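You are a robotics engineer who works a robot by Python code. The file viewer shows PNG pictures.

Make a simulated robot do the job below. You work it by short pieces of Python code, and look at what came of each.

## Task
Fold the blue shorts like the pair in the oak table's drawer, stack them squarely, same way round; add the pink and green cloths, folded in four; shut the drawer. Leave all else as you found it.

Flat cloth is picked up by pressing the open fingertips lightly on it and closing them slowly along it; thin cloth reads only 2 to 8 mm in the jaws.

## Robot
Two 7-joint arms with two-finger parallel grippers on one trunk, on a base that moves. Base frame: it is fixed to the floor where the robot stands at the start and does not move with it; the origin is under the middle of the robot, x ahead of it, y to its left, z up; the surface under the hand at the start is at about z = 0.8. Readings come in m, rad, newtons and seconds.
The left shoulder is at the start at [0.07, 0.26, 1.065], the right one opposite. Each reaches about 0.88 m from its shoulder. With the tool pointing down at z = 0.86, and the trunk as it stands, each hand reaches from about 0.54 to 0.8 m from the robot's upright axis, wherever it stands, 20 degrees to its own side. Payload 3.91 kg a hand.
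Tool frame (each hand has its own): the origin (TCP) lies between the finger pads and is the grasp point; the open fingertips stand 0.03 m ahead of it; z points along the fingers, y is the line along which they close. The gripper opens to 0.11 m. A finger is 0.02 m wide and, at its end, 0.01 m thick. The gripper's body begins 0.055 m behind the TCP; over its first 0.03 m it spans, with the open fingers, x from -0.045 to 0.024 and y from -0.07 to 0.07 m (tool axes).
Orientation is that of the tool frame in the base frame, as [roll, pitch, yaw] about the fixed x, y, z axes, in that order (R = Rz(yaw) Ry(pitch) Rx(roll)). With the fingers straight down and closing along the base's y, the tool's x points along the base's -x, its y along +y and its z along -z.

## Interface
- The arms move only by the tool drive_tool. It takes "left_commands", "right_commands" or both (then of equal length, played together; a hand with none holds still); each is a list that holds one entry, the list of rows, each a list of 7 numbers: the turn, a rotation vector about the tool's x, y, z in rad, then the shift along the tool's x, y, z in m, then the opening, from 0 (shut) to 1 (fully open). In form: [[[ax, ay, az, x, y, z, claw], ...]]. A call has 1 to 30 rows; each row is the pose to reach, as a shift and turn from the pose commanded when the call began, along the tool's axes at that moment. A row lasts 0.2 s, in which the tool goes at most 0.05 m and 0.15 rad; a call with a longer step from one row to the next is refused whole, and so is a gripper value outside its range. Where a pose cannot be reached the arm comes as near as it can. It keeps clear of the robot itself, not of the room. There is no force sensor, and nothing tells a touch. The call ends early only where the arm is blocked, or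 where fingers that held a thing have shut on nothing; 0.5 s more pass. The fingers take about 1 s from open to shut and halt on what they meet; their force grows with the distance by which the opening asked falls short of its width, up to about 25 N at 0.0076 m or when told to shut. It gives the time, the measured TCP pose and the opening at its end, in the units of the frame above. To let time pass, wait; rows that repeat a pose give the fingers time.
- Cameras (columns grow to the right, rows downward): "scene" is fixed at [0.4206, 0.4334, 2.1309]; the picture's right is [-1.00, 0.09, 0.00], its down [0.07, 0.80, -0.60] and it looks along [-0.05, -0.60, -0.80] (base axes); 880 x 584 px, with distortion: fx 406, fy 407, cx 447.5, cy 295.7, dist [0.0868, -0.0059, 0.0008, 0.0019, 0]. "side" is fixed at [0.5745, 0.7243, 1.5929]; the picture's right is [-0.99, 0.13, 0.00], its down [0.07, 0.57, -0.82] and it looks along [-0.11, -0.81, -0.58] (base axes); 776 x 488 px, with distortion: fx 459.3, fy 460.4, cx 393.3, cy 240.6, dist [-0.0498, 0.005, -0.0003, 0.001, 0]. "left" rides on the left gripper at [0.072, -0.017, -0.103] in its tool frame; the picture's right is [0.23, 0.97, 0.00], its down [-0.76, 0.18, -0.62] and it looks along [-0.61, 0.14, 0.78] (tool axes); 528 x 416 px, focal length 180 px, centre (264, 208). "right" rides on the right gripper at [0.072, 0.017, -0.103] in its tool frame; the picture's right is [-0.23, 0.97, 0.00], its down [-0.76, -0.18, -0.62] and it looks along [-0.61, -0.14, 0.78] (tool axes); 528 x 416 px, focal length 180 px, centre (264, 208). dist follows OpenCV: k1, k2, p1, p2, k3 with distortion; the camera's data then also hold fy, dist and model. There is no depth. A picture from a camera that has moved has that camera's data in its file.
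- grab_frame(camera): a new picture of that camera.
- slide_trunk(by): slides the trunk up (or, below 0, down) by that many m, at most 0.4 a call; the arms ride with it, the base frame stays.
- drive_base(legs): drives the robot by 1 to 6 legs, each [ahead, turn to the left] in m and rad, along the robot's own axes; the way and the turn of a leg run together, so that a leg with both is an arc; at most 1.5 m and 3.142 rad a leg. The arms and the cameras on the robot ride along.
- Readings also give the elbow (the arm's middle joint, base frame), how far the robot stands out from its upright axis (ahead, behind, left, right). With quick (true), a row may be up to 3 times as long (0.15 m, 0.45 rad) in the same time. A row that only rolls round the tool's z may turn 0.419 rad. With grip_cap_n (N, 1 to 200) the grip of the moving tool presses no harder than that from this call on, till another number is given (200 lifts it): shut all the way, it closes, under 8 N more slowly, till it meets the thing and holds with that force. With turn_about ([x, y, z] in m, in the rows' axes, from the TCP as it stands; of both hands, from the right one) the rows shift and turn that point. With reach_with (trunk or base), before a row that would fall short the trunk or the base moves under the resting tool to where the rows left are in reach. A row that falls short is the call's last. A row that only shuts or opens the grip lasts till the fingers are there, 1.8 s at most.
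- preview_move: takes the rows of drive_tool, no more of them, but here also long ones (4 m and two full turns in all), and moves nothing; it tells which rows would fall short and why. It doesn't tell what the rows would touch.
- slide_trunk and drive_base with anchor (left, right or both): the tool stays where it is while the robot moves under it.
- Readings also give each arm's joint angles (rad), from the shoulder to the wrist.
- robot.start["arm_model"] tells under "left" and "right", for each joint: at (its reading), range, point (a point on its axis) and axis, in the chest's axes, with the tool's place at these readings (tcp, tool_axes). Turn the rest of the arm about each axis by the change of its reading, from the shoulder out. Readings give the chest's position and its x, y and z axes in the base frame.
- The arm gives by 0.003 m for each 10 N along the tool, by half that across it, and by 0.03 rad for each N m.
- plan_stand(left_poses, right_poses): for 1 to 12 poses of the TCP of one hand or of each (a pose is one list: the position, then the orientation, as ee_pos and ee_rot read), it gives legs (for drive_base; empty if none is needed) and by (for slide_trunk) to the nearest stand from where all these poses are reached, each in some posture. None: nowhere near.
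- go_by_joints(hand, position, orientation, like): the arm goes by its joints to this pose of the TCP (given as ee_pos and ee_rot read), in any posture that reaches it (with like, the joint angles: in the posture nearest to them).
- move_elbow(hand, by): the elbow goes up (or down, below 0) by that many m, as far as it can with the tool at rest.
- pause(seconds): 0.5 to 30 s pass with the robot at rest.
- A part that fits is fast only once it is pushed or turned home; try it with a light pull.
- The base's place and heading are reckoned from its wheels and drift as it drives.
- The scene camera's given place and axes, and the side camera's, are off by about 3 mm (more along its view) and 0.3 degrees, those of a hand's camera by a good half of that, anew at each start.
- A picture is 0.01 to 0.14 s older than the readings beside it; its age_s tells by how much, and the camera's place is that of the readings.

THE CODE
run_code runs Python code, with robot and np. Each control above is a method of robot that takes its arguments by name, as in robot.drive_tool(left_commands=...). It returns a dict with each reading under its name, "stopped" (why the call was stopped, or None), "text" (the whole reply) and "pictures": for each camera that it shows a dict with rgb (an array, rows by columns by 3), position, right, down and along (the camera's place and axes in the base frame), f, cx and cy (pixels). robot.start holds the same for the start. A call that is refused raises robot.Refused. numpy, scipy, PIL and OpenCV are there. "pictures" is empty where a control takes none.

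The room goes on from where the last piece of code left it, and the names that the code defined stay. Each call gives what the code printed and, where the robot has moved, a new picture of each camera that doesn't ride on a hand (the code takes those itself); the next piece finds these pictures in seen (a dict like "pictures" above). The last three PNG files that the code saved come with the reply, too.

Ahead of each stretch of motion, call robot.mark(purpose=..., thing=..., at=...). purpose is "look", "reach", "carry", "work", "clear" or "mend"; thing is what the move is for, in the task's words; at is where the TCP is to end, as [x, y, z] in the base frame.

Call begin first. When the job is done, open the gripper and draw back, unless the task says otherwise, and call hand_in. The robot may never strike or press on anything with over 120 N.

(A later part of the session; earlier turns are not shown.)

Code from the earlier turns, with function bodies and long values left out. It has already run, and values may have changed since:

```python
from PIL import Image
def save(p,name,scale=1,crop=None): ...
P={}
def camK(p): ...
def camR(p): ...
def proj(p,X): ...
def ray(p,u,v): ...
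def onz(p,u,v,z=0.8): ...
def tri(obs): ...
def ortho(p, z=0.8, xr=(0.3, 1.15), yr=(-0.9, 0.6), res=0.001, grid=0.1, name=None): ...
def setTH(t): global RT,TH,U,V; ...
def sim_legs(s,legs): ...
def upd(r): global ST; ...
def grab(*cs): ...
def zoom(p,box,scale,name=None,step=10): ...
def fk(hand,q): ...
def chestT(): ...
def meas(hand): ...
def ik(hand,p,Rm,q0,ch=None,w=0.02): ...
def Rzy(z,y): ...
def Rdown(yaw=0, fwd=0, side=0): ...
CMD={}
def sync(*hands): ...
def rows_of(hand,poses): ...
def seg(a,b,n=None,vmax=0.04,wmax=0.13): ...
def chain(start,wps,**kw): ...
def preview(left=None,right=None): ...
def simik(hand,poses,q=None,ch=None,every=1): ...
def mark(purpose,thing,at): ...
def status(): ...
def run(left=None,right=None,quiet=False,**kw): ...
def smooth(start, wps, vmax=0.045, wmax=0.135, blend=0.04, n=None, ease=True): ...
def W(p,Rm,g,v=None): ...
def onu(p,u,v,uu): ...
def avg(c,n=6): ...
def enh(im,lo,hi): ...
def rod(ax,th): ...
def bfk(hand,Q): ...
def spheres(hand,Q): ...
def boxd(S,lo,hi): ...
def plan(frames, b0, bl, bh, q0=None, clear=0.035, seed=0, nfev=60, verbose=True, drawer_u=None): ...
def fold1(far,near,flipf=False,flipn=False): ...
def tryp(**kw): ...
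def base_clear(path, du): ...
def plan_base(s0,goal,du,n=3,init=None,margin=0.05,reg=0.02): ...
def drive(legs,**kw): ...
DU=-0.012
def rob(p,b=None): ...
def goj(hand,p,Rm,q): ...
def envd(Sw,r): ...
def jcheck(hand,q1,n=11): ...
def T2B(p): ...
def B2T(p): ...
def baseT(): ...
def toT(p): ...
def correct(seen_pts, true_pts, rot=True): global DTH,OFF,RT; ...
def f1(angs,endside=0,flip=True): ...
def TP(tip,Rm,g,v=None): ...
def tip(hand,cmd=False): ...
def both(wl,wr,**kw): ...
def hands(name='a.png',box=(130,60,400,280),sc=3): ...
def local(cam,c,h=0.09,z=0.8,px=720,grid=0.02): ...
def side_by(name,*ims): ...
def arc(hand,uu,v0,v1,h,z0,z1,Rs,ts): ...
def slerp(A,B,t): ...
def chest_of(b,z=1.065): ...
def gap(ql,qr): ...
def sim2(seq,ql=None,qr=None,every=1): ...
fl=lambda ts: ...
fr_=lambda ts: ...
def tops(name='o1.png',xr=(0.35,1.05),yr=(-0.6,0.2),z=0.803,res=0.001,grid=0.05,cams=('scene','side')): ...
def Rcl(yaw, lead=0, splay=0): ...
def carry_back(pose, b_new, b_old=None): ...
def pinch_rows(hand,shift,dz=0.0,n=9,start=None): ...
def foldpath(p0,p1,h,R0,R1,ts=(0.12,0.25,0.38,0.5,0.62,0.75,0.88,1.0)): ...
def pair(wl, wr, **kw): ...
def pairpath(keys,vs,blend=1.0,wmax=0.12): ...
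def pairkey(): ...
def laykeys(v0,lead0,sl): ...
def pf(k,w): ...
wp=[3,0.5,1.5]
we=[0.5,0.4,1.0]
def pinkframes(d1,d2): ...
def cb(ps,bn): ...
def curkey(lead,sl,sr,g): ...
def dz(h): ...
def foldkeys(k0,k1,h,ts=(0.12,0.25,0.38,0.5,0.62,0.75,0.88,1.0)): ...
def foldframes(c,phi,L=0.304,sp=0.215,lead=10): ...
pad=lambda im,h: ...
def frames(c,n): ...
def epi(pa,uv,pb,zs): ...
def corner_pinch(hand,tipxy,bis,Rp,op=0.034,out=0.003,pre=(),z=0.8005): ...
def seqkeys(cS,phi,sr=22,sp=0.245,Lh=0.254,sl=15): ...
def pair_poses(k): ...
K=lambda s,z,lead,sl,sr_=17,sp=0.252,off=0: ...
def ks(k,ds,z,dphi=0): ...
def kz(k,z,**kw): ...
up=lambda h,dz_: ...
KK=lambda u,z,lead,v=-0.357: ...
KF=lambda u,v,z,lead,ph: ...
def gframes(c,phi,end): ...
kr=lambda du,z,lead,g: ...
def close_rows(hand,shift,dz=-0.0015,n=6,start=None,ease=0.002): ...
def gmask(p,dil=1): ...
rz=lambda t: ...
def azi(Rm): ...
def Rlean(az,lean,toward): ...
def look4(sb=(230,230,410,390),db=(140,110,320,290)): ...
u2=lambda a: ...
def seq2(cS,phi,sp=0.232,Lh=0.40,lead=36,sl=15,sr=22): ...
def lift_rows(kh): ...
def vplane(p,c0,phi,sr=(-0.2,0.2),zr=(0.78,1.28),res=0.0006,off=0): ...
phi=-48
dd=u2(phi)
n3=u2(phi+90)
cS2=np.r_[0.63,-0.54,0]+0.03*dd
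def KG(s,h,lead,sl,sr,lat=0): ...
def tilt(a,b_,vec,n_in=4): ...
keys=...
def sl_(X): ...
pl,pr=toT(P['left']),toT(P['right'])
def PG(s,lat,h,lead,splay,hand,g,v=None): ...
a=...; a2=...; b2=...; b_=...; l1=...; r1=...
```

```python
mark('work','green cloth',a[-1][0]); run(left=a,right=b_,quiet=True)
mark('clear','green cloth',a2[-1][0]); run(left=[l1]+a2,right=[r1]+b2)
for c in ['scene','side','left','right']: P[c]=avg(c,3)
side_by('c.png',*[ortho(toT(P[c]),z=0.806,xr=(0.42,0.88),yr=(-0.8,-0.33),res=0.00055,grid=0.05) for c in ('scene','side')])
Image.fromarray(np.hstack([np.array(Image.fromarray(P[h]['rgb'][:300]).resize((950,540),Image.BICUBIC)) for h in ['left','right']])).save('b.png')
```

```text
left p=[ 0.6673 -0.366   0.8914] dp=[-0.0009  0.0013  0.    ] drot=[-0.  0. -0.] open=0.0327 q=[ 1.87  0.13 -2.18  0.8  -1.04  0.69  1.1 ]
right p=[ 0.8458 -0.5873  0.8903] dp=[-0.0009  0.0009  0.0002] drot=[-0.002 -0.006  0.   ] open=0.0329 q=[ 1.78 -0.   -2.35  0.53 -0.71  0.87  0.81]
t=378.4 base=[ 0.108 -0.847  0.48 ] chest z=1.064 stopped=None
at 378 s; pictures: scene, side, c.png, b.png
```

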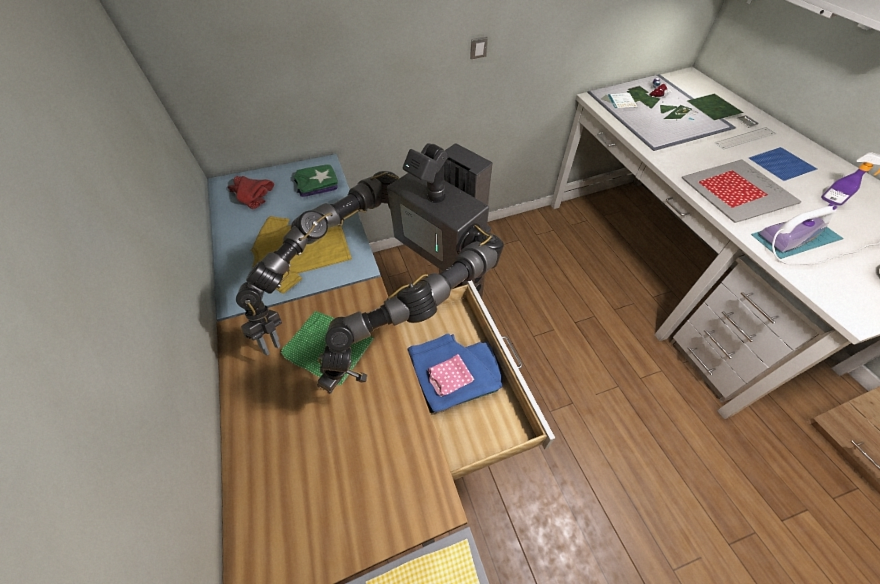

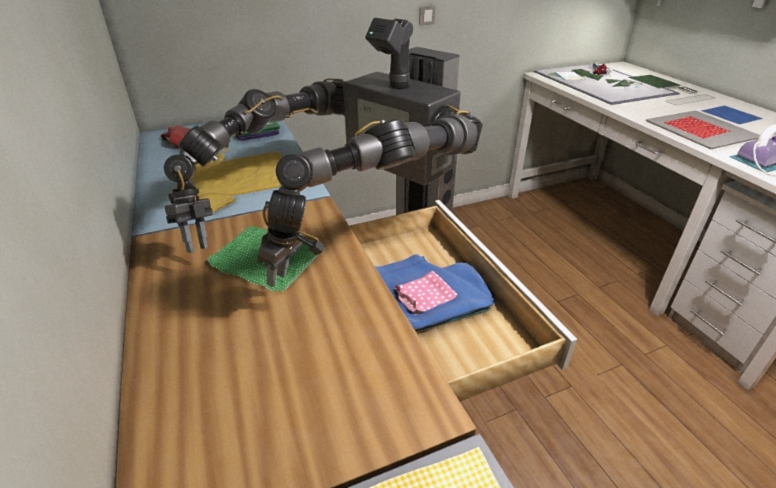

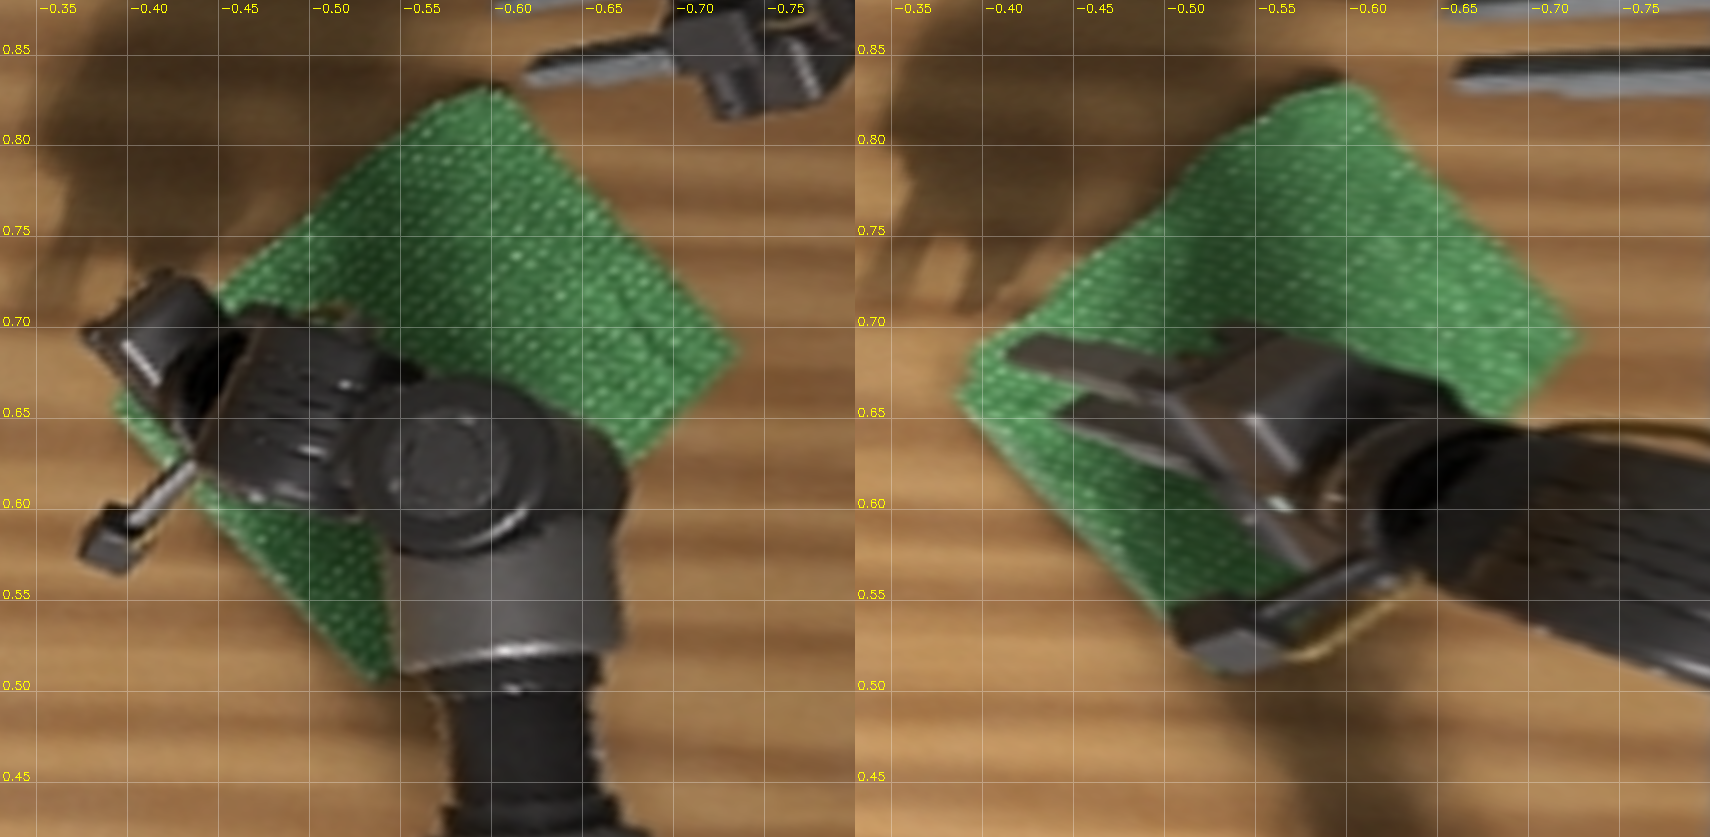

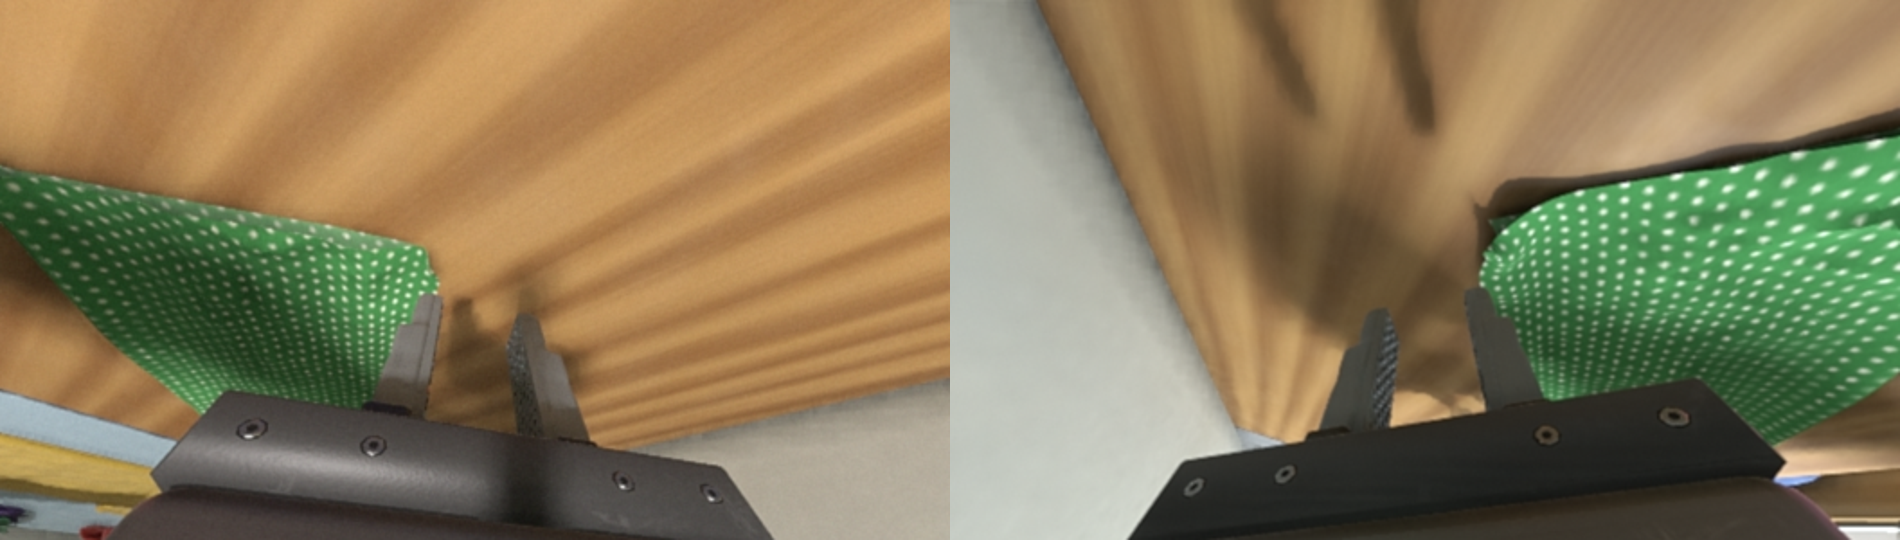

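```python
wp_=[8,8,8]; we_=[1,0.6,2]
print(wp,we)
F_=np.array([0.505,-0.535]); L_=np.array([0.660,-0.388]); ph2=np.degrees(np.arctan2(*(F_-L_)[::-1])); n2=u2(ph2+90)[:2]; cE=(F_+L_)/2+0.018*n2; print(ph2,cE,np.linalg.norm(F_-L_))
fr=[pf([*cE,0.80,ph2,1,12,12,0.165,0],wp),pf([0.56,-0.46,1.11,-120,20,20,20,0.17,0],we),pf([0.35,-0.337,1.04,-90,15,20,20,0.17,0],we),pf([0.155,-0.337,0.80,-90,-12,18,18,0.17,0],we),pf([0.315,-0.337,0.745,-90,12,18,18,0.17,0],wp)]
s,inf,Q=plan(fr,[-0.14,-0.28,-0.27,1.065],[-0.22,-0.6,-0.7,0.98],[-0.135,-0.1,0.3,1.15],drawer_u=0.025)
```

```text
[3, 0.5, 1.5] [0.5, 0.4, 1.0]
-136.51741412501215 [ 0.5949 -0.4746] 0.21362116000059547
cost 0.071 base [-0.135 -0.504 -0.292  1.148] arm gap [0.087 0.137 0.148 0.144 0.13 ]
  left 0 err 0.001 z [ 0.13  0.06 -0.99] y [ 0.68 -0.73  0.04] q [ 1.6   0.09 -2.47  0.49 -1.02  0.63  0.09]
  left 1 err 0.000 z [ 0.18 -0.45 -0.88] y [ 0.87 -0.35  0.36] q [ 2.22  0.64 -2.12  1.19 -1.08  0.69  0.56]
  left 2 err 0.000 z [ 0.2  -0.41 -0.89] y [0.98 0.06 0.19] q [ 2.57  1.4  -2.    2.34 -1.37  0.43  1.37]
  left 3 err 0.001 z [-0.41 -0.41 -0.81] y [ 0.91 -0.14 -0.39] q [ 1.63  1.47 -2.12  2.41 -1.    0.23  1.1 ]
  left 4 err 0.000 z [ 0.21 -0.26 -0.94] y [0.98 0.06 0.2 ] q [ 1.48  1.35 -2.07  2.33 -0.77 -0.48  1.07]
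  right 0 err 0.000 z [ 0.34  0.3  -0.89] y [-0.68  0.73 -0.02] q [ 1.5  -0.3  -1.88  0.72 -0.85  0.14  1.65]
  right 1 err 0.000 z [ 0.51  0.16 -0.85] y [-0.75  0.57 -0.34] q [ 2.12 -0.27 -1.77  0.97 -1.13  0.27  1.67]
  right 2 err 0.000 z [ 0.26  0.34 -0.91] y [-0.97  0.09 -0.24] q [ 2.06 -0.25 -1.6   1.5  -1.07  0.22  1.66]
  right 3 err 0.000 z [-0.22  0.31 -0.92] y [-0.98 -0.07  0.21] q [ 1.52 -0.28 -1.79  1.78 -1.02  0.07  1.74]
  right 4 err 0.000 z [ 0.21  0.32 -0.92] y [-0.98  0.07 -0.2 ] q [ 1.44 -0.3  -1.89  1.48 -0.92 -0.27  1.46]
at 378 s; pictures: none, as the robot has not moved
```

```python
for b0 in [[-0.14,-0.28,-0.27,1.065],[-0.14,-0.36,-0.2,1.10],[-0.14,-0.42,-0.1,1.10],[-0.14,-0.42,-0.27,1.10]]:
    b0=np.array(b0); s,inf,Q=plan(fr,b0,b0-1e-3,b0+1e-3,drawer_u=0.025)
```

```text
cost 0.514 base [-0.139 -0.281 -0.271  1.064] arm gap [0.035 0.135 0.134 0.108 0.129]
  left 0 err 0.010 z [ 0.49  0.01 -0.87] y [ 0.41 -0.88  0.22] q [ 1.66 -0.3  -2.47  0.38 -0.98  0.4   0.15]
  left 1 err 0.000 z [ 0.25 -0.5  -0.83] y [ 0.85 -0.3   0.44] q [ 2.22  0.11 -2.19  0.79 -0.85  0.86  0.92]
  left 2 err 0.000 z [ 0.21 -0.3  -0.93] y [0.98 0.07 0.2 ] q [ 2.49  0.6  -1.9   2.14 -1.07  0.45  1.97]
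  left 3 err 0.000 z [-0.41 -0.1  -0.91] y [ 0.91 -0.11 -0.4 ] q [ 1.88  0.42 -1.97  2.41 -0.84  0.27  2.17]
  left 4 err 0.000 z [ 0.21 -0.28 -0.94] y [0.98 0.06 0.2 ] q [ 1.78  0.51 -2.04  2.37 -1.01 -0.45  2.04]
  right 0 err 0.000 z [ 0.23  0.19 -0.96] y [-0.69  0.73 -0.02] q [ 1.7   0.01 -1.93  0.74 -1.1   0.4   1.39]
  right 1 err 0.000 z [ 0.51  0.13 -0.85] y [-0.74  0.58 -0.35] q [ 2.23  0.12 -1.86  1.01 -1.21  0.44  1.34]
  right 2 err 0.000 z [ 0.26  0.33 -0.91] y [-0.97  0.09 -0.24] q [ 2.19  0.3  -1.63  1.75 -1.14  0.45  1.43]
  right 3 err 0.000 z [-0.23  0.3  -0.93] y [-0.97 -0.07  0.22] q [ 1.76  0.34 -1.76  2.25 -1.04  0.27  1.64]
  right 4 err 0.000 z [ 0.21  0.3  -0.93] y [-0.98  0.06 -0.2 ] q [ 1.65  0.29 -1.84  1.96 -0.98 -0.17  1.38]
cost 0.327 base [-0.139 -0.361 -0.201  1.099] arm gap [0.034 0.133 0.136 0.119 0.13 ]
  left 0 err 0.007 z [ 0.47  0.11 -0.87] y [ 0.49 -0.86  0.15] q [ 1.59 -0.3  -2.47  0.35 -1.02  0.34  0.1 ]
  left 1 err 0.000 z [ 0.23 -0.47 -0.85] y [ 0.85 -0.32  0.41] q [ 2.2   0.19 -2.18  0.9  -0.86  0.83  0.83]
  left 2 err 0.000 z [ 0.2  -0.32 -0.93] y [0.98 0.06 0.19] q [ 2.51  0.74 -2.05  2.23 -0.98  0.4   1.81]
  left 3 err 0.000 z [-0.48 -0.2  -0.86] y [ 0.88 -0.14 -0.46] q [ 1.87  0.62 -2.21  2.41 -0.73  0.25  1.8 ]
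  left 4 err 0.000 z [ 0.21 -0.29 -0.93] y [0.98 0.06 0.2 ] q [ 1.76  0.67 -2.22  2.35 -0.79 -0.5   1.69]
  right 0 err 0.000 z [ 0.31  0.28 -0.91] y [-0.69  0.73 -0.01] q [ 1.66  0.15 -1.93  1.12 -0.86  0.19  1.69]
  right 1 err 0.000 z [ 0.5   0.14 -0.85] y [-0.74  0.57 -0.34] q [ 2.23  0.13 -1.88  1.22 -1.12  0.35  1.61]
  right 2 err 0.000 z [ 0.26  0.33 -0.91] y [-0.97  0.09 -0.24] q [ 2.19  0.21 -1.7   1.82 -1.02  0.34  1.65]
  right 3 err 0.000 z [-0.22  0.3  -0.93] y [-0.97 -0.07  0.21] q [ 1.74  0.15 -1.88  2.21 -0.89  0.12  1.8 ]
  right 4 err 0.000 z [ 0.21  0.29 -0.93] y [-0.98  0.06 -0.2 ] q [ 1.67  0.12 -1.99  1.92 -0.84 -0.25  1.55]
cost 0.305 base [-0.139 -0.421 -0.101  1.099] arm gap [0.034 0.132 0.138 0.129 0.131]
  left 0 err 0.007 z [ 0.47  0.12 -0.87] y [ 0.49 -0.86  0.15] q [ 1.61 -0.3  -2.47  0.41 -0.97  0.34  0.07]
  left 1 err 0.000 z [ 0.25 -0.46 -0.85] y [ 0.85 -0.31  0.43] q [ 2.19  0.15 -2.22  0.85 -0.81  0.9   0.77]
  left 2 err 0.000 z [ 0.2  -0.33 -0.92] y [0.98 0.06 0.19] q [ 2.51  0.77 -2.1   2.16 -0.95  0.44  1.63]
  left 3 err 0.000 z [-0.42 -0.29 -0.86] y [ 0.91 -0.13 -0.4 ] q [ 1.91  0.75 -2.26  2.41 -0.74  0.26  1.58]
  left 4 err 0.000 z [ 0.21 -0.3  -0.93] y [0.98 0.06 0.2 ] q [ 1.78  0.75 -2.25  2.29 -0.73 -0.4   1.46]
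  right 0 err 0.000 z [ 0.32  0.29 -0.9 ] y [-0.69  0.73 -0.01] q [ 1.68  0.2  -1.93  1.26 -0.85  0.08  1.84]
  right 1 err 0.000 z [ 0.5   0.14 -0.85] y [-0.75  0.57 -0.34] q [ 2.25  0.15 -1.87  1.31 -1.16  0.3   1.74]
  right 2 err 0.000 z [ 0.26  0.33 -0.91] y [-0.97  0.09 -0.24] q [ 2.2   0.17 -1.69  1.84 -1.04  0.3   1.79]
  right 3 err 0.000 z [-0.22  0.29 -0.93] y [-0.97 -0.07  0.21] q [ 1.74  0.08 -1.86  2.19 -0.89  0.07  1.95]
  right 4 err 0.000 z [ 0.21  0.29 -0.93] y [-0.98  0.06 -0.2 ] q [ 1.68  0.06 -2.    1.92 -0.87 -0.29  1.72]
cost 0.131 base [-0.139 -0.421 -0.271  1.101] arm gap [0.034 0.134 0.138 0.135 0.134]
  left 0 err 0.003 z [ 0.29  0.12 -0.95] y [ 0.63 -0.77  0.09] q [ 1.64 -0.11 -2.47  0.43 -1.09  0.52  0.13]
  left 1 err 0.000 z [ 0.2  -0.45 -0.87] y [ 0.86 -0.34  0.38] q [ 2.27  0.4  -2.23  1.06 -0.93  0.82  0.75]
  left 2 err 0.000 z [ 0.19 -0.33 -0.92] y [0.98 0.06 0.18] q [ 2.7   0.97 -2.21  2.3  -1.06  0.46  1.68]
  left 3 err 0.001 z [-0.56 -0.34 -0.75] y [ 0.83 -0.19 -0.53] q [ 1.96  0.99 -2.47  2.41 -0.68  0.38  1.46]
  left 4 err 0.000 z [ 0.2  -0.33 -0.92] y [0.98 0.06 0.19] q [ 1.88  0.99 -2.45  2.41 -0.62 -0.49  1.4 ]
  right 0 err 0.000 z [ 0.28  0.25 -0.93] y [-0.69  0.73 -0.02] q [ 1.68 -0.15 -2.04  0.87 -0.85  0.33  1.75]
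  right 1 err 0.000 z [ 0.5   0.14 -0.85] y [-0.74  0.57 -0.34] q [ 2.25 -0.11 -1.95  1.07 -1.03  0.45  1.68]
  right 2 err 0.000 z [ 0.26  0.33 -0.91] y [-0.97  0.09 -0.24] q [ 2.23 -0.02 -1.74  1.66 -0.92  0.38  1.69]
  right 3 err 0.000 z [-0.22  0.29 -0.93] y [-0.97 -0.07  0.21] q [ 1.78 -0.09 -1.9   2.04 -0.82  0.17  1.83]
  right 4 err 0.000 z [ 0.21  0.3  -0.93] y [-0.98  0.06 -0.2 ] q [ 1.71 -0.14 -2.05  1.76 -0.76 -0.17  1.62]
at 378 s; pictures: none, as the robot has not moved
```

```python
goalH=np.array([-0.135,-0.475,-0.29])
b0=np.r_[goalH,1.12]; s,inf,Q=plan(fr,b0,b0-[1e-3,1e-3,1e-3,0.06],b0+[1e-3,1e-3,1e-3,0.02],drawer_u=0.025)
for init in ([[-0.3,-0.5],[-0.55,-1.0],[0.1,0.8]],[[-0.3,-1.5],[-0.4,-0.1],[0.15,0.9]],[[-0.35,0.0],[0.0,0.9],[0.4,0.0],[0,-1.6]],[[-0.35,-1.2],[-0.3,0.4]]):
    legs,p=plan_base(baseT(),goalH,DU,init=init,margin=0.06)
print(base_clear(np.array([goalH]),DU),DU)
```

```text
cost 0.075 base [-0.134 -0.476 -0.291  1.14 ] arm gap [0.063 0.134 0.14  0.146 0.133]
  left 0 err 0.001 z [ 0.17  0.09 -0.98] y [ 0.67 -0.74  0.05] q [ 1.6   0.03 -2.47  0.48 -1.05  0.6   0.12]
  left 1 err 0.000 z [ 0.18 -0.44 -0.88] y [ 0.87 -0.35  0.36] q [ 2.24  0.58 -2.17  1.19 -1.02  0.72  0.65]
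  left 2 err 0.000 z [ 0.19 -0.35 -0.92] y [0.98 0.06 0.18] q [ 2.62  1.25 -2.1   2.37 -1.28  0.42  1.52]
  left 3 err 0.000 z [-0.45 -0.45 -0.77] y [ 0.89 -0.16 -0.42] q [ 1.9   1.36 -2.47  2.41 -0.83  0.26  1.16]
  left 4 err 0.000 z [ 0.21 -0.31 -0.93] y [0.98 0.06 0.2 ] q [ 1.75  1.24 -2.42  2.35 -0.6  -0.48  1.11]
  right 0 err 0.000 z [ 0.3   0.26 -0.92] y [-0.68  0.73 -0.02] q [ 1.57 -0.3  -2.02  0.72 -0.84  0.28  1.72]
  right 1 err 0.000 z [ 0.49  0.14 -0.86] y [-0.75  0.57 -0.33] q [ 2.18 -0.23 -1.88  1.02 -1.06  0.38  1.71]
  right 2 err 0.000 z [ 0.25  0.33 -0.91] y [-0.97  0.09 -0.24] q [ 2.15 -0.18 -1.7   1.58 -0.95  0.29  1.71]
  right 3 err 0.000 z [-0.22  0.29 -0.93] y [-0.98 -0.07  0.21] q [ 1.67 -0.26 -1.91  1.88 -0.85  0.13  1.81]
  right 4 err 0.000 z [ 0.21  0.3  -0.93] y [-0.98  0.06 -0.2 ] q [ 1.61 -0.3  -2.07  1.58 -0.76 -0.18  1.6 ]
legs [[-0.292, -1.662], [-0.502, 0.07], [0.278, 0.821]] end [-0.135 -0.475 -0.29 ] clear col 0.060 legs 0.102 max heading 0.45
legs [[-0.292, -1.662], [-0.502, 0.07], [0.278, 0.821]] end [-0.135 -0.475 -0.29 ] clear col 0.060 legs 0.102 max heading 0.45
legs [[-0.434, 0.694], [0.44, 0.681], [0.282, -0.985], [-0.039, -1.16]] end [-0.135 -0.475 -0.29 ] clear col 0.060 legs 0.104 max heading 1.86
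legs [[-1.165, -3.319], [0.37, 2.56]] end [-0.156 -0.477 -0.278] clear col -0.056 legs 0.118 max heading 0.41
(array([0.1315]), array([0.4048])) -0.012
at 378 s; pictures: none, as the robot has not moved
```

```python
legs,p=plan_base(baseT(),goalH,DU,init=[[-0.3,-1.5],[-0.5,0],[0.25,0.8]],margin=0.06)
op=0.045; g=op/0.11
def edge_pose(pt,hand,z,g,yaw_in=ph2,spl=None):
    # left leans a little away from the robot, right toward the left hand
    Rm=Rdown(yaw_in,-2,2) if hand=='left' else Rdown(yaw_in+180,20,-2)
    return TP([pt[0],pt[1],z],Rm,g)
eE=(F_-L_)/np.linalg.norm(F_-L_)
pL=L_+eE*0.024+n2*0.019; pR=F_-eE*0.026+n2*0.019
hl=edge_pose(pL-0.02*u2(-17)[:2],'left',0.872,g); hr=edge_pose(pR-0.02*u2(-17)[:2],'right',0.872,g)
wl=[carry_back(hl,goalH)]; wr=[carry_back(hr,goalH)]
print(wl[0][0],wr[0][0])
a,b_=both(wl,wr,blend=0.04); tryp(left=a,right=b_)
```

```text
legs [[-0.292, -1.662], [-0.502, 0.07], [0.278, 0.821]] end [-0.135 -0.475 -0.29 ] clear col 0.060 legs 0.102 max heading 0.45
[ 0.6173 -0.2654  0.902 ] [ 0.6101 -0.438   0.9002]
8 left hand would fall short: row 6, 7, 8 (row 6: joint 3 at its end (1 is at the shoulder); short by 0.008 m and 0.052 rad; another posture of the arm reaches the last pose; with reach_with the robot looks for a place from which the rows are in reach)
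at 378 s; pictures: scene, side
```

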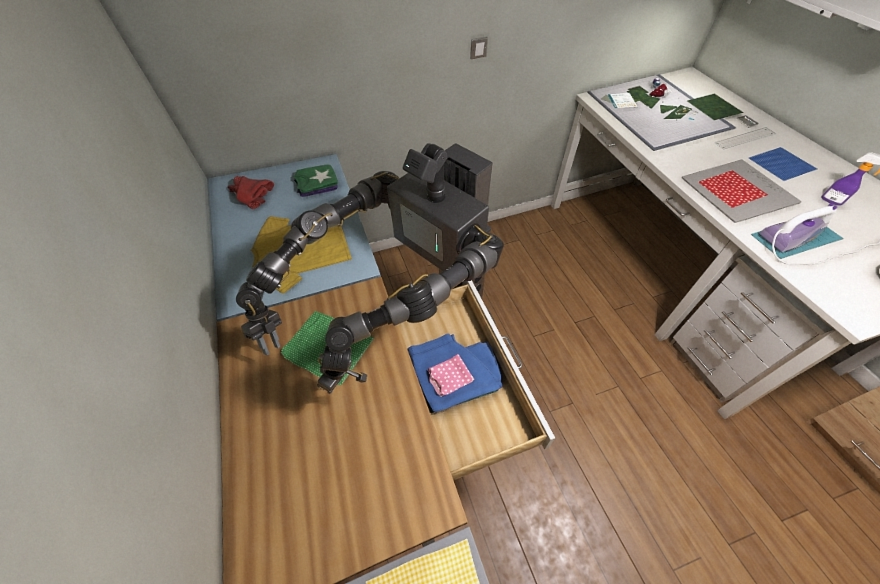

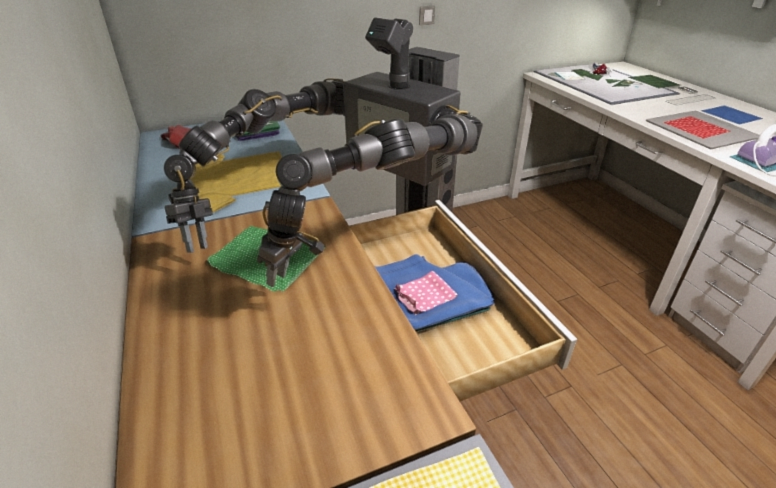

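```python
goalH=np.array([-0.085,-0.47,-0.29]); print(base_clear(np.array([goalH]),DU))
b0=np.r_[goalH,1.11]; s,inf,Q=plan(fr[:2],b0,b0-[1e-3,1e-3,1e-3,1e-3],b0+[1e-3,1e-3,1e-3,1e-3],drawer_u=0.025)
goalI=sim_legs(goalH,np.array([[-0.12,0.2]]))[-1]; print(goalI,base_clear(np.array([goalI]),DU))
b0=np.r_[goalI,1.11]; s,inf,Q=plan(fr[2:],b0,b0-[1e-3,1e-3,1e-3,1e-3],b0+[1e-3,1e-3,1e-3,1e-3],drawer_u=0.025)
legs,p=plan_base(baseT(),goalH,DU,init=[[-0.3,-1.5],[-0.5,0],[0.25,0.8]],margin=0.06)
def edge_pose(pt,hand,z,g,yaw_in=ph2):
    Rm=Rdown(yaw_in,2,2) if hand=='left' else Rdown(yaw_in+180,14,-2)
    return TP([pt[0],pt[1],z],Rm,g)
hl=edge_pose(pL-0.015*u2(-17)[:2],'left',0.875,g); hr=edge_pose(pR-0.015*u2(-17)[:2],'right',0.875,g)
wl=[carry_back(hl,goalH)]; wr=[carry_back(hr,goalH)]
a,b_=both(wl,wr,blend=0.04); tryp(left=a+[carry_back(edge_pose(pL,'left',0.755,g),goalH)],right=b_+[carry_back(edge_pose(pR,'right',0.755,g),goalH)])
```

```text
(array([0.0815]), array([0.3622]))
cost 0.008 base [-0.084 -0.471 -0.291  1.109] arm gap [0.096 0.135]
  left 0 err 0.000 z [-0.09 -0.11 -0.99] y [ 0.69 -0.72  0.02] q [ 1.72  0.16 -2.47  0.69 -0.98  0.88  0.2 ]
  left 1 err 0.000 z [ 0.08 -0.44 -0.9 ] y [ 0.88 -0.4   0.27] q [ 2.3   0.57 -2.09  1.23 -1.2   0.8   0.61]
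  right 0 err 0.000 z [ 0.18  0.15 -0.97] y [-0.69  0.73 -0.02] q [ 1.69 -0.3  -2.01  0.89 -1.02  0.31  1.83]
  right 1 err 0.000 z [ 0.45  0.11 -0.89] y [-0.76  0.57 -0.32] q [ 2.27 -0.18 -1.79  1.16 -1.18  0.4   1.77]
[-0.2026 -0.4474 -0.09  ] (array([0.2267]), array([0.4778]))
cost 0.007 base [-0.204 -0.446 -0.089  1.111] arm gap [0.139 0.13  0.131]
  left 0 err 0.000 z [ 0.27 -0.34 -0.9 ] y [0.96 0.09 0.25] q [ 2.43  0.77 -2.16  1.99 -0.93  0.38  1.44]
  left 1 err 0.000 z [-0.22 -0.3  -0.93] y [ 0.97 -0.07 -0.21] q [ 1.96  0.8  -2.32  2.34 -0.76  0.14  1.47]
  left 2 err 0.000 z [ 0.21 -0.29 -0.93] y [0.98 0.06 0.2 ] q [ 1.81  0.74 -2.32  2.05 -0.61 -0.21  1.28]
  right 0 err 0.000 z [ 0.27  0.35 -0.9 ] y [-0.96  0.09 -0.25] q [ 2.19  0.07 -1.84  1.59 -0.92  0.35  1.66]
  right 1 err 0.000 z [-0.22  0.29 -0.93] y [-0.98 -0.07  0.21] q [ 1.76  0.03 -1.95  1.94 -0.81  0.2   1.8 ]
  right 2 err 0.000 z [ 0.21  0.3  -0.93] y [-0.98  0.06 -0.2 ] q [ 1.69 -0.02 -2.09  1.64 -0.73 -0.13  1.59]
legs [[-0.31, -1.743], [-0.53, 0.173], [0.348, 0.8]] end [-0.085 -0.47  -0.29 ] clear col 0.060 legs 0.102 max heading 0.45
10 every row is in reach
at 378 s; pictures: scene, side
```

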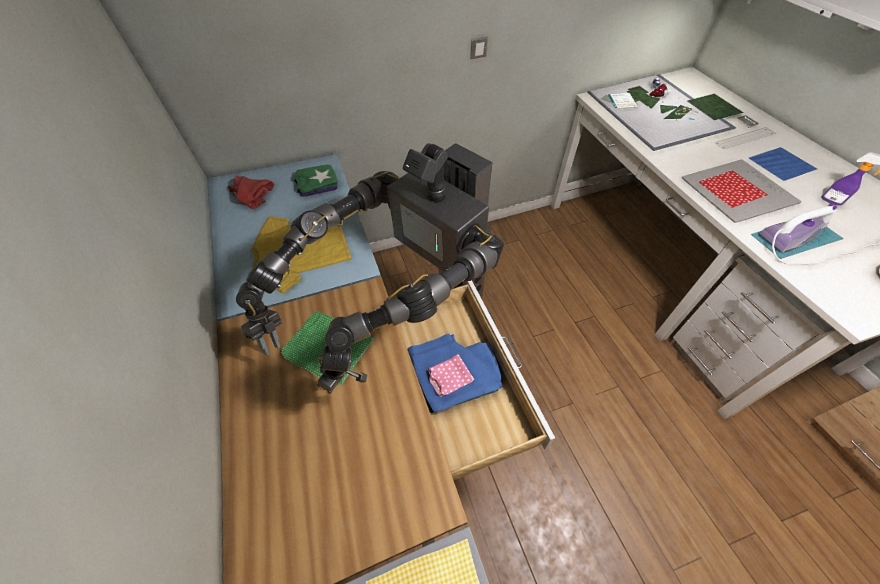

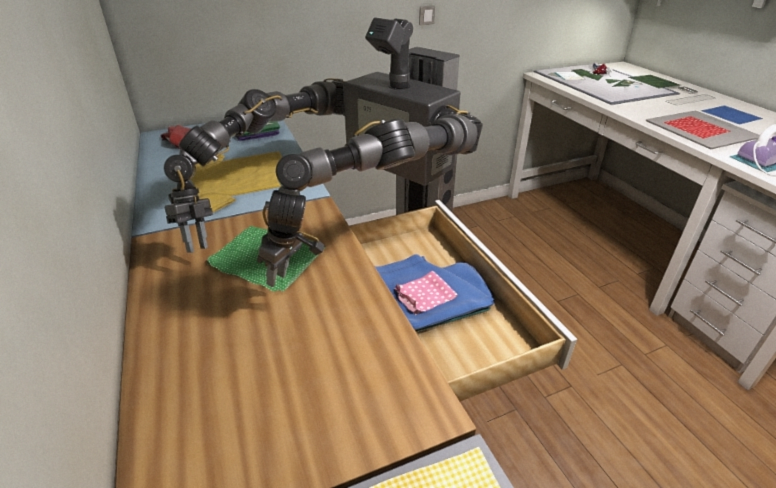

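```python
mark('reach','green cloth',[pL[0],pL[1],0.83])
run(left=a,right=b_,quiet=True)
r=upd(robot.slide_trunk(by=0.045)); sync(); 
for h in CMD: CMD[h][2]=g
status()
tops('c.png',xr=(0.42,0.88),yr=(-0.8,-0.33),z=0.806,res=0.00055)
drive(legs); sync()
for h in CMD: CMD[h][2]=g
for cc in ['left','right','scene','side']: P[cc]=avg(cc,3)
side_by('a.png',local('left',(0.60,-0.46),0.14,0.804,900,0.02),local('right',(0.60,-0.46),0.14,0.804,900,0.02))
```

```text
left p=[ 0.5888 -0.2983  0.9494] dp=[0. 0. 0.] drot=[0. 0. 0.] open=0.0446 q=[ 1.95  0.19 -2.34  0.88 -1.21  0.75  0.18]
right p=[ 0.5815 -0.47    0.9485] dp=[0. 0. 0.] drot=[0. 0. 0.] open=0.0448 q=[ 1.87 -0.25 -1.82  0.98 -1.23  0.33  1.83]
t=381.9 base=[ 0.108 -0.847  0.48 ] chest z=1.110 stopped=None
left p=[ 0.6379 -0.4285  0.9503] dp=[-0.0022 -0.0056  0.0009] drot=[ 0.001 -0.004 -0.001] open=0.0446 q=[ 1.95  0.2  -2.33  0.89 -1.21  0.74  0.18]
right p=[ 0.5116 -0.5447  0.9498] dp=[-0.0021 -0.0054  0.0013] drot=[-0.     0.    -0.004] open=0.0448 q=[ 1.87 -0.25 -1.81  0.97 -1.23  0.33  1.83]
t=392.0 base=[-0.087 -0.471 -0.305] chest z=1.110 stopped=None
at 392 s; pictures: scene, side, c.png, a.png
```

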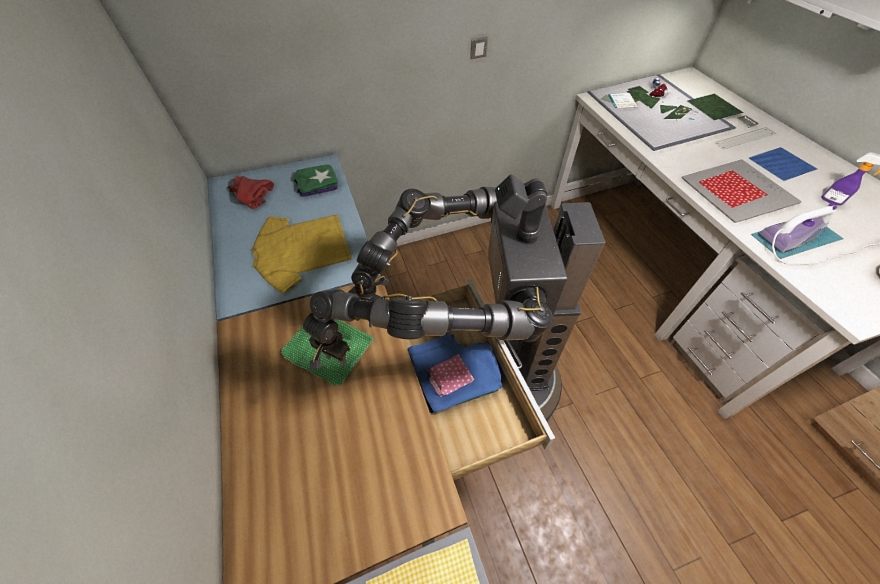

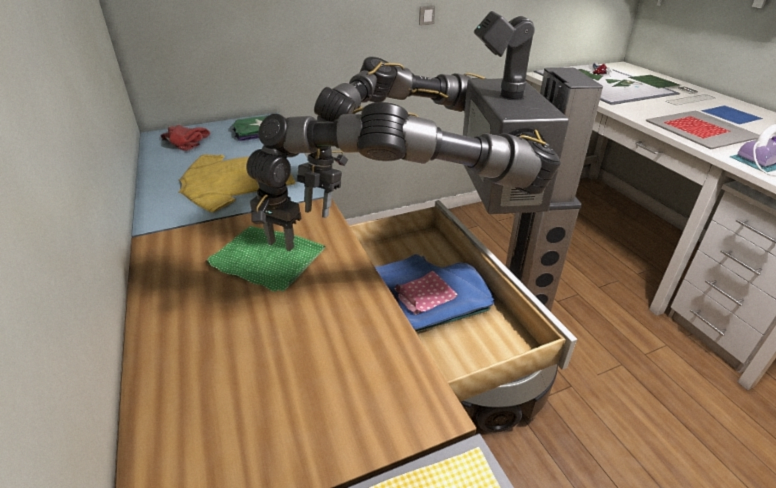

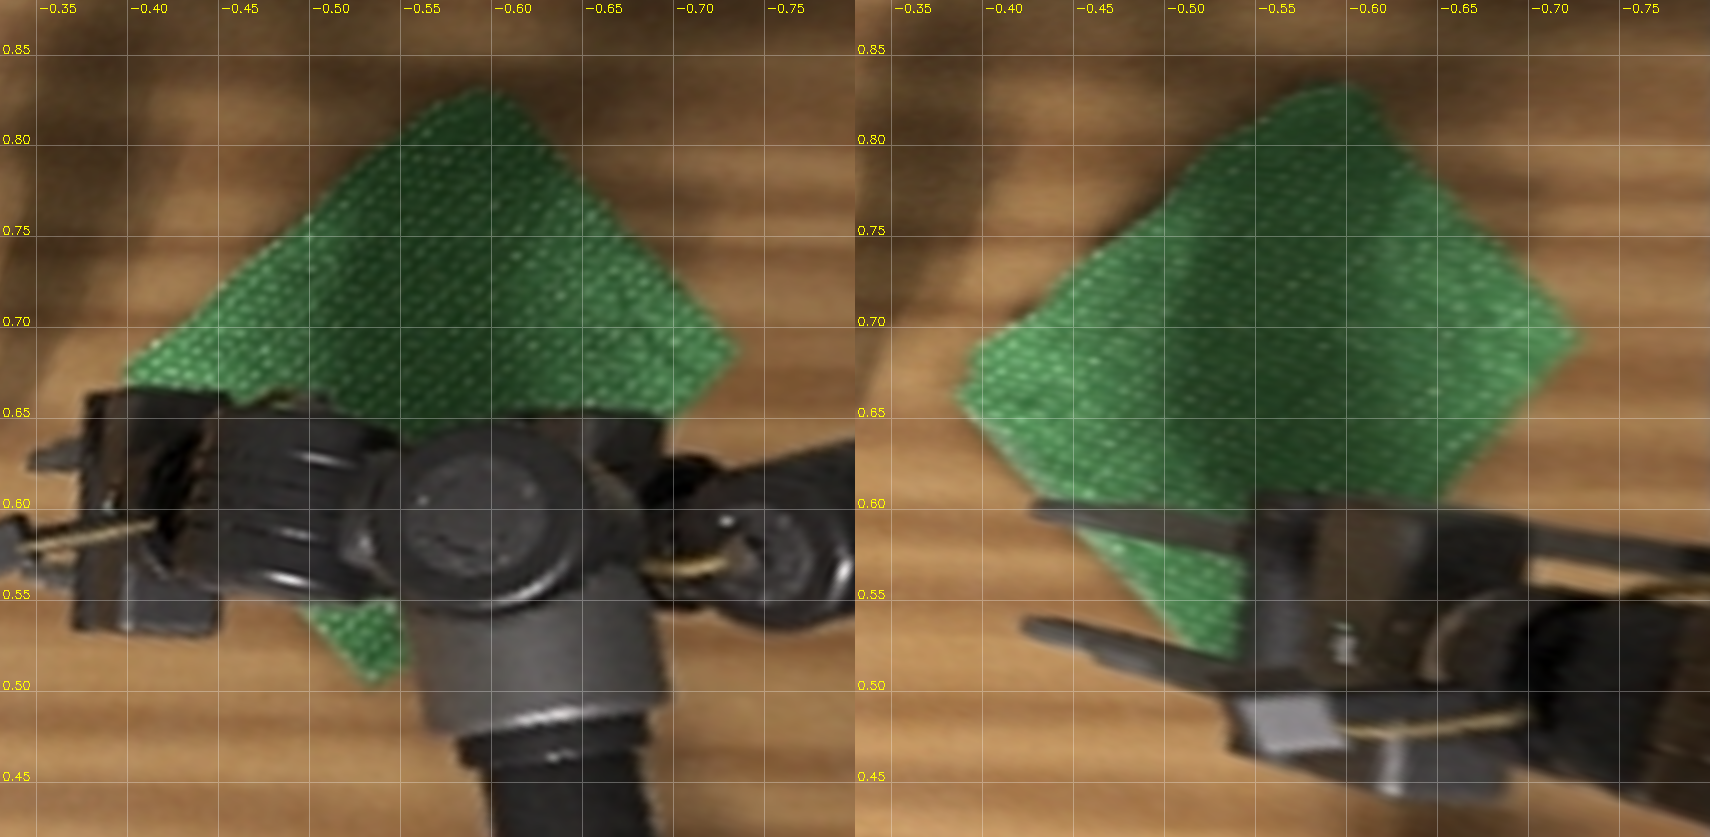

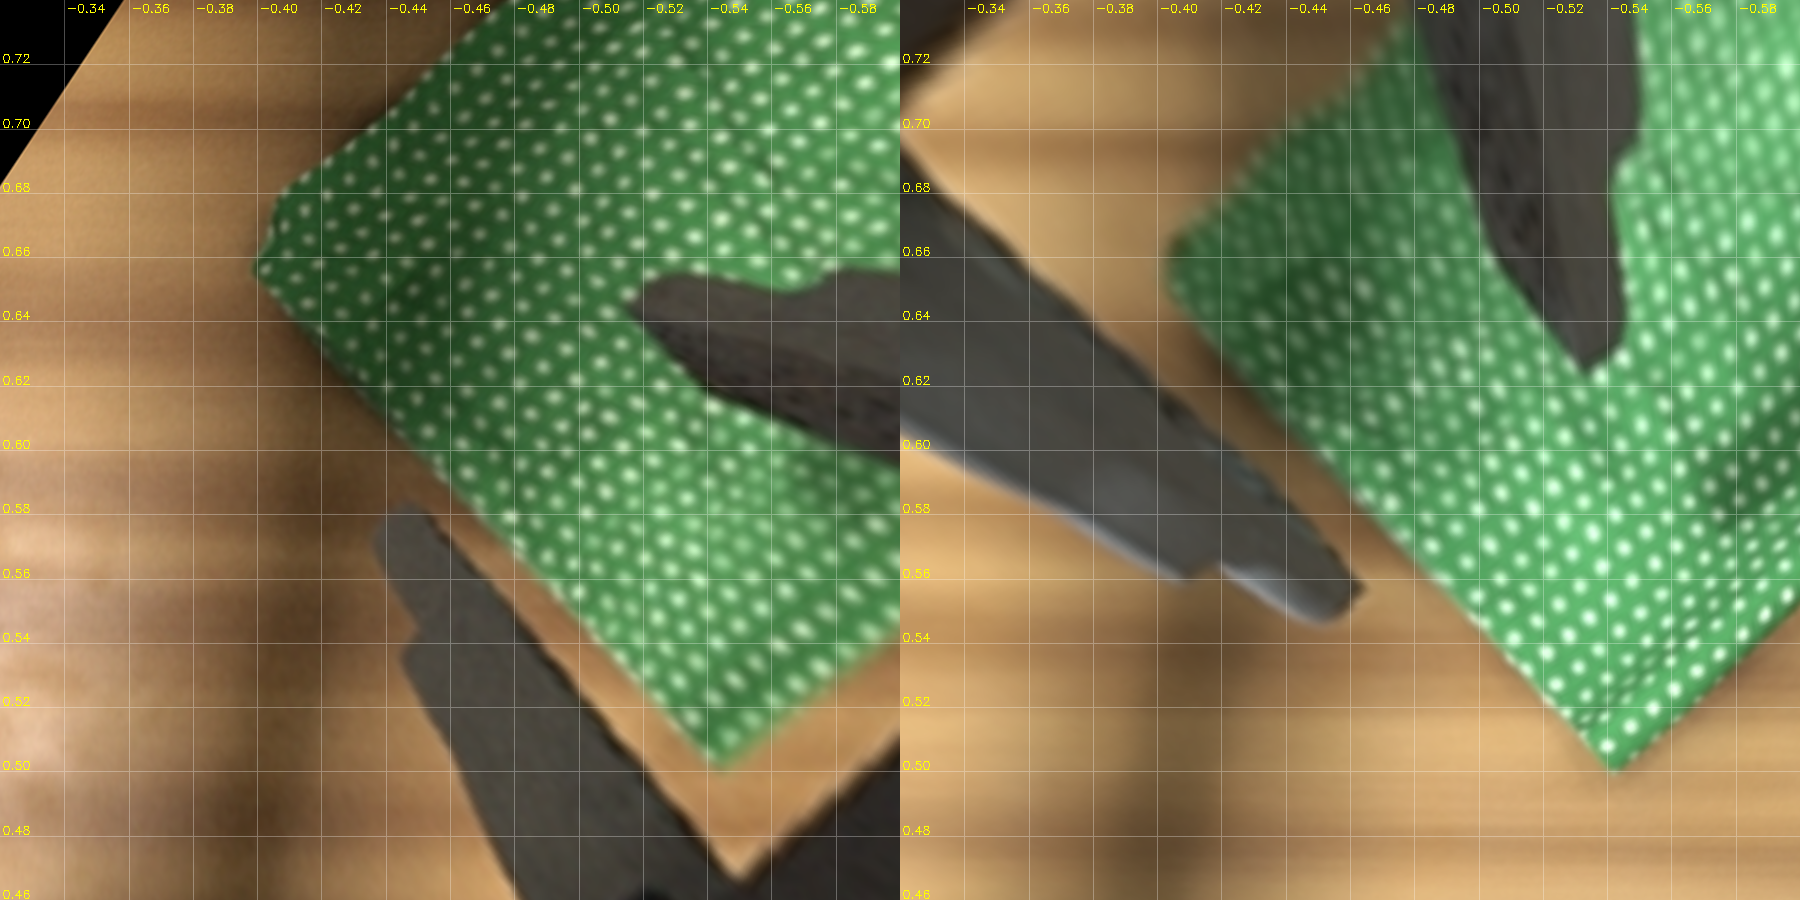

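```python
correct([[0.657,-0.399],[0.500,-0.543]],[[0.659,-0.391],[0.503,-0.535]],rot=False)
L_=np.array([0.6595,-0.391]); F_=np.array([0.5025,-0.535]); eE=(F_-L_)/np.linalg.norm(F_-L_); ph2=np.degrees(np.arctan2(eE[1],eE[0])); n2=u2(ph2+90)
op=0.046; g=op/0.11; rows={}
for h,pt,Rp in [('left',L_+eE*0.027,Rdown(ph2,2,3.3)),('right',F_-eE*0.033,Rdown(ph2+180,9,-3.3))]:
    c=np.r_[pt,0]+n2*(op/2-0.004); ez=0.0095*abs(Rp[2,0])+0.0014
    a=smooth(CMD[h],[TP([c[0],c[1],0.85],Rp,g,0.035),TP([c[0],c[1],0.8008+ez+0.012],Rp,g,0.02),TP([c[0],c[1],0.8008+ez],Rp,g,0.008)],blend=0.025,n=8)
    rows[h]=a+close_rows(h,n2*op*0.33,dz=-0.0018,n=7,start=a[-1],ease=0.003)
print([len(v) for v in rows.values()],ph2); tryp(**rows)
```

```text
turn 0.0000 shift at points [0.0025 0.008 ] resid [[0.0005, 0.0], [-0.0005, 0.0]]
[18, 18] -137.47303164808767
18 right hand would fall short: row 4, 5, 6, 7, 8, 9, 10, 11, 12, 13, 14, 15, 16, 17, 18 (row 4: joint 2 at its end (1 is at the shoulder); short by 0.019 m and 0.017 rad; no clear posture reaches the last pose from here; it does with the base 0.1 m ahead and 0.0 to the left; it does with the tool turned by [0.262, 0.052, 0.035] rad about the base axes; with reach_with the robot looks for a place from which the rows are in reach)
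at 392 s; pictures: scene, side
```

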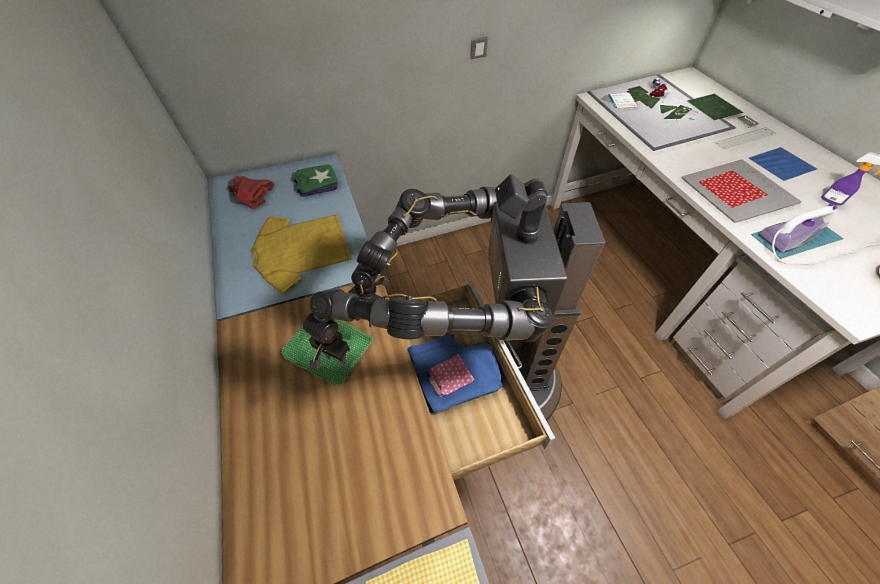

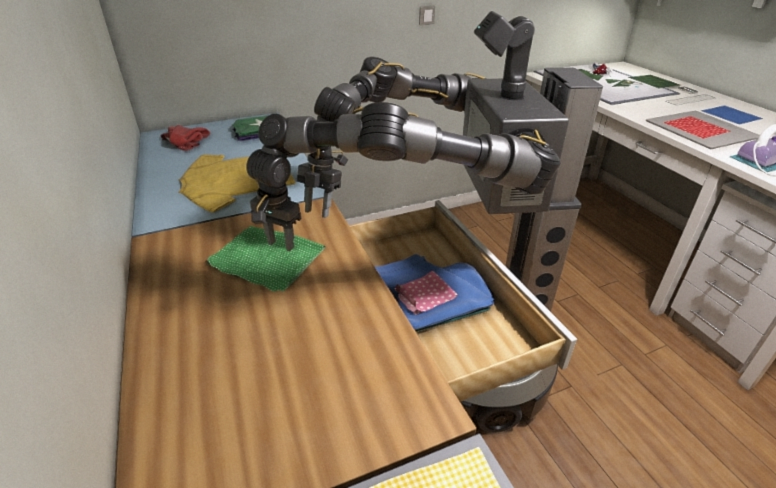

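```python
for srr in (14,17,20,24):
    rows={}
    for h,pt,Rp in [('left',L_+eE*0.027,Rdown(ph2,2,3.3)),('right',F_-eE*0.034,Rdown(ph2+180,srr,-3.3))]:
        c=np.r_[pt,0]+n2*(op/2-0.004); ez=0.0095*abs(Rp[2,0])+0.0014
        a=smooth(CMD[h],[TP([c[0],c[1],0.85],Rp,g,0.035),TP([c[0],c[1],0.8008+ez+0.012],Rp,g,0.02),TP([c[0],c[1],0.8008+ez],Rp,g,0.008)],blend=0.025,n=8)
        rows[h]=a+close_rows(h,n2*op*0.33,dz=-0.0018,n=7,start=a[-1],ease=0.003)
    print(srr)
    if tryp(**rows): break
```

```text
14
18 every row is in reach
at 392 s; pictures: scene, side
```

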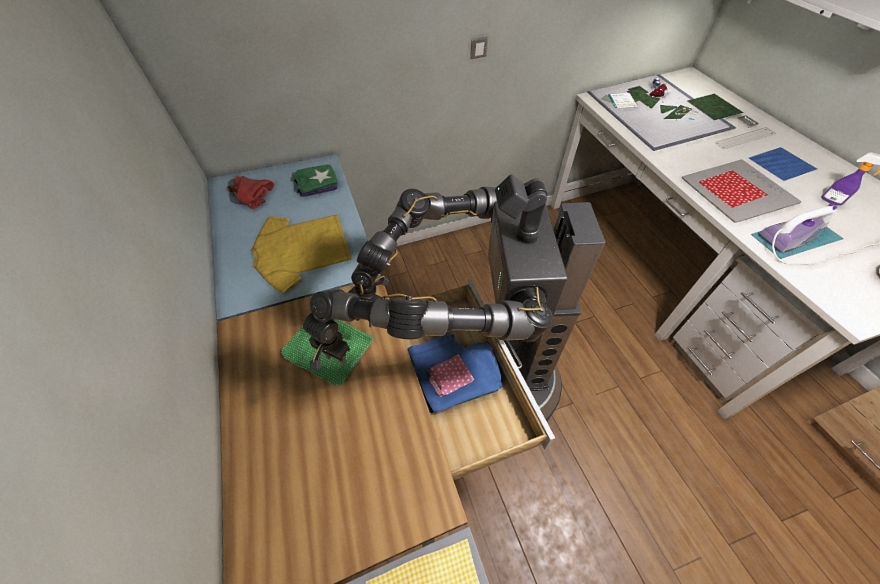

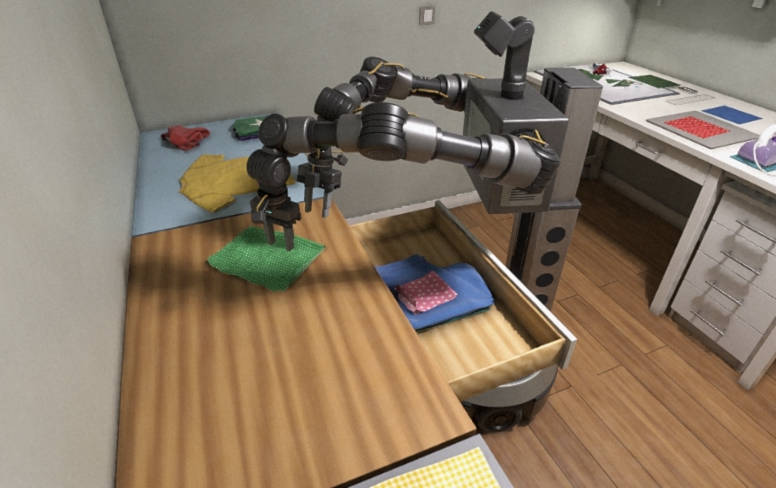

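```python
rows={}; cl={}
for h,pt,Rp in [('left',L_+eE*0.027,Rdown(ph2,2,3.3)),('right',F_-eE*0.034,Rdown(ph2+180,15.5,-3.3))]:
    c=np.r_[pt,0]+n2*(op/2-0.004); ez=0.0095*abs(Rp[2,0])+0.0014
    rows[h]=smooth(CMD[h],[TP([c[0],c[1],0.85],Rp,g,0.035),TP([c[0],c[1],0.8008+ez+0.012],Rp,g,0.02),TP([c[0],c[1],0.8008+ez],Rp,g,0.008)],blend=0.025,n=8)
mark('reach','green cloth',rows['left'][-1][0]); run(**rows)
print(dz('left'),dz('right'))
for cc in ['left','right']: P[cc]=avg(cc,3)
hands('b.png',(150,60,380,260),4)
```

```text
left p=[ 0.6521 -0.4214  0.8322] dp=[ 0.0001 -0.0001 -0.0003] drot=[0.    0.003 0.   ] open=0.0446 q=[ 1.72  0.21 -2.25  0.81 -1.11  0.57  0.17]
right p=[ 0.534  -0.5297  0.8331] dp=[ 0.0006  0.0004 -0.0005] drot=[-0.004  0.004  0.001] open=0.0448 q=[ 1.66 -0.31 -1.91  0.85 -1.08  0.2   1.78]
t=393.8 base=[-0.085 -0.463 -0.305] chest z=1.109 stopped=None
-0.00026355483128293056 -0.0004997418887703331
at 394 s; pictures: scene, side, b.png
```

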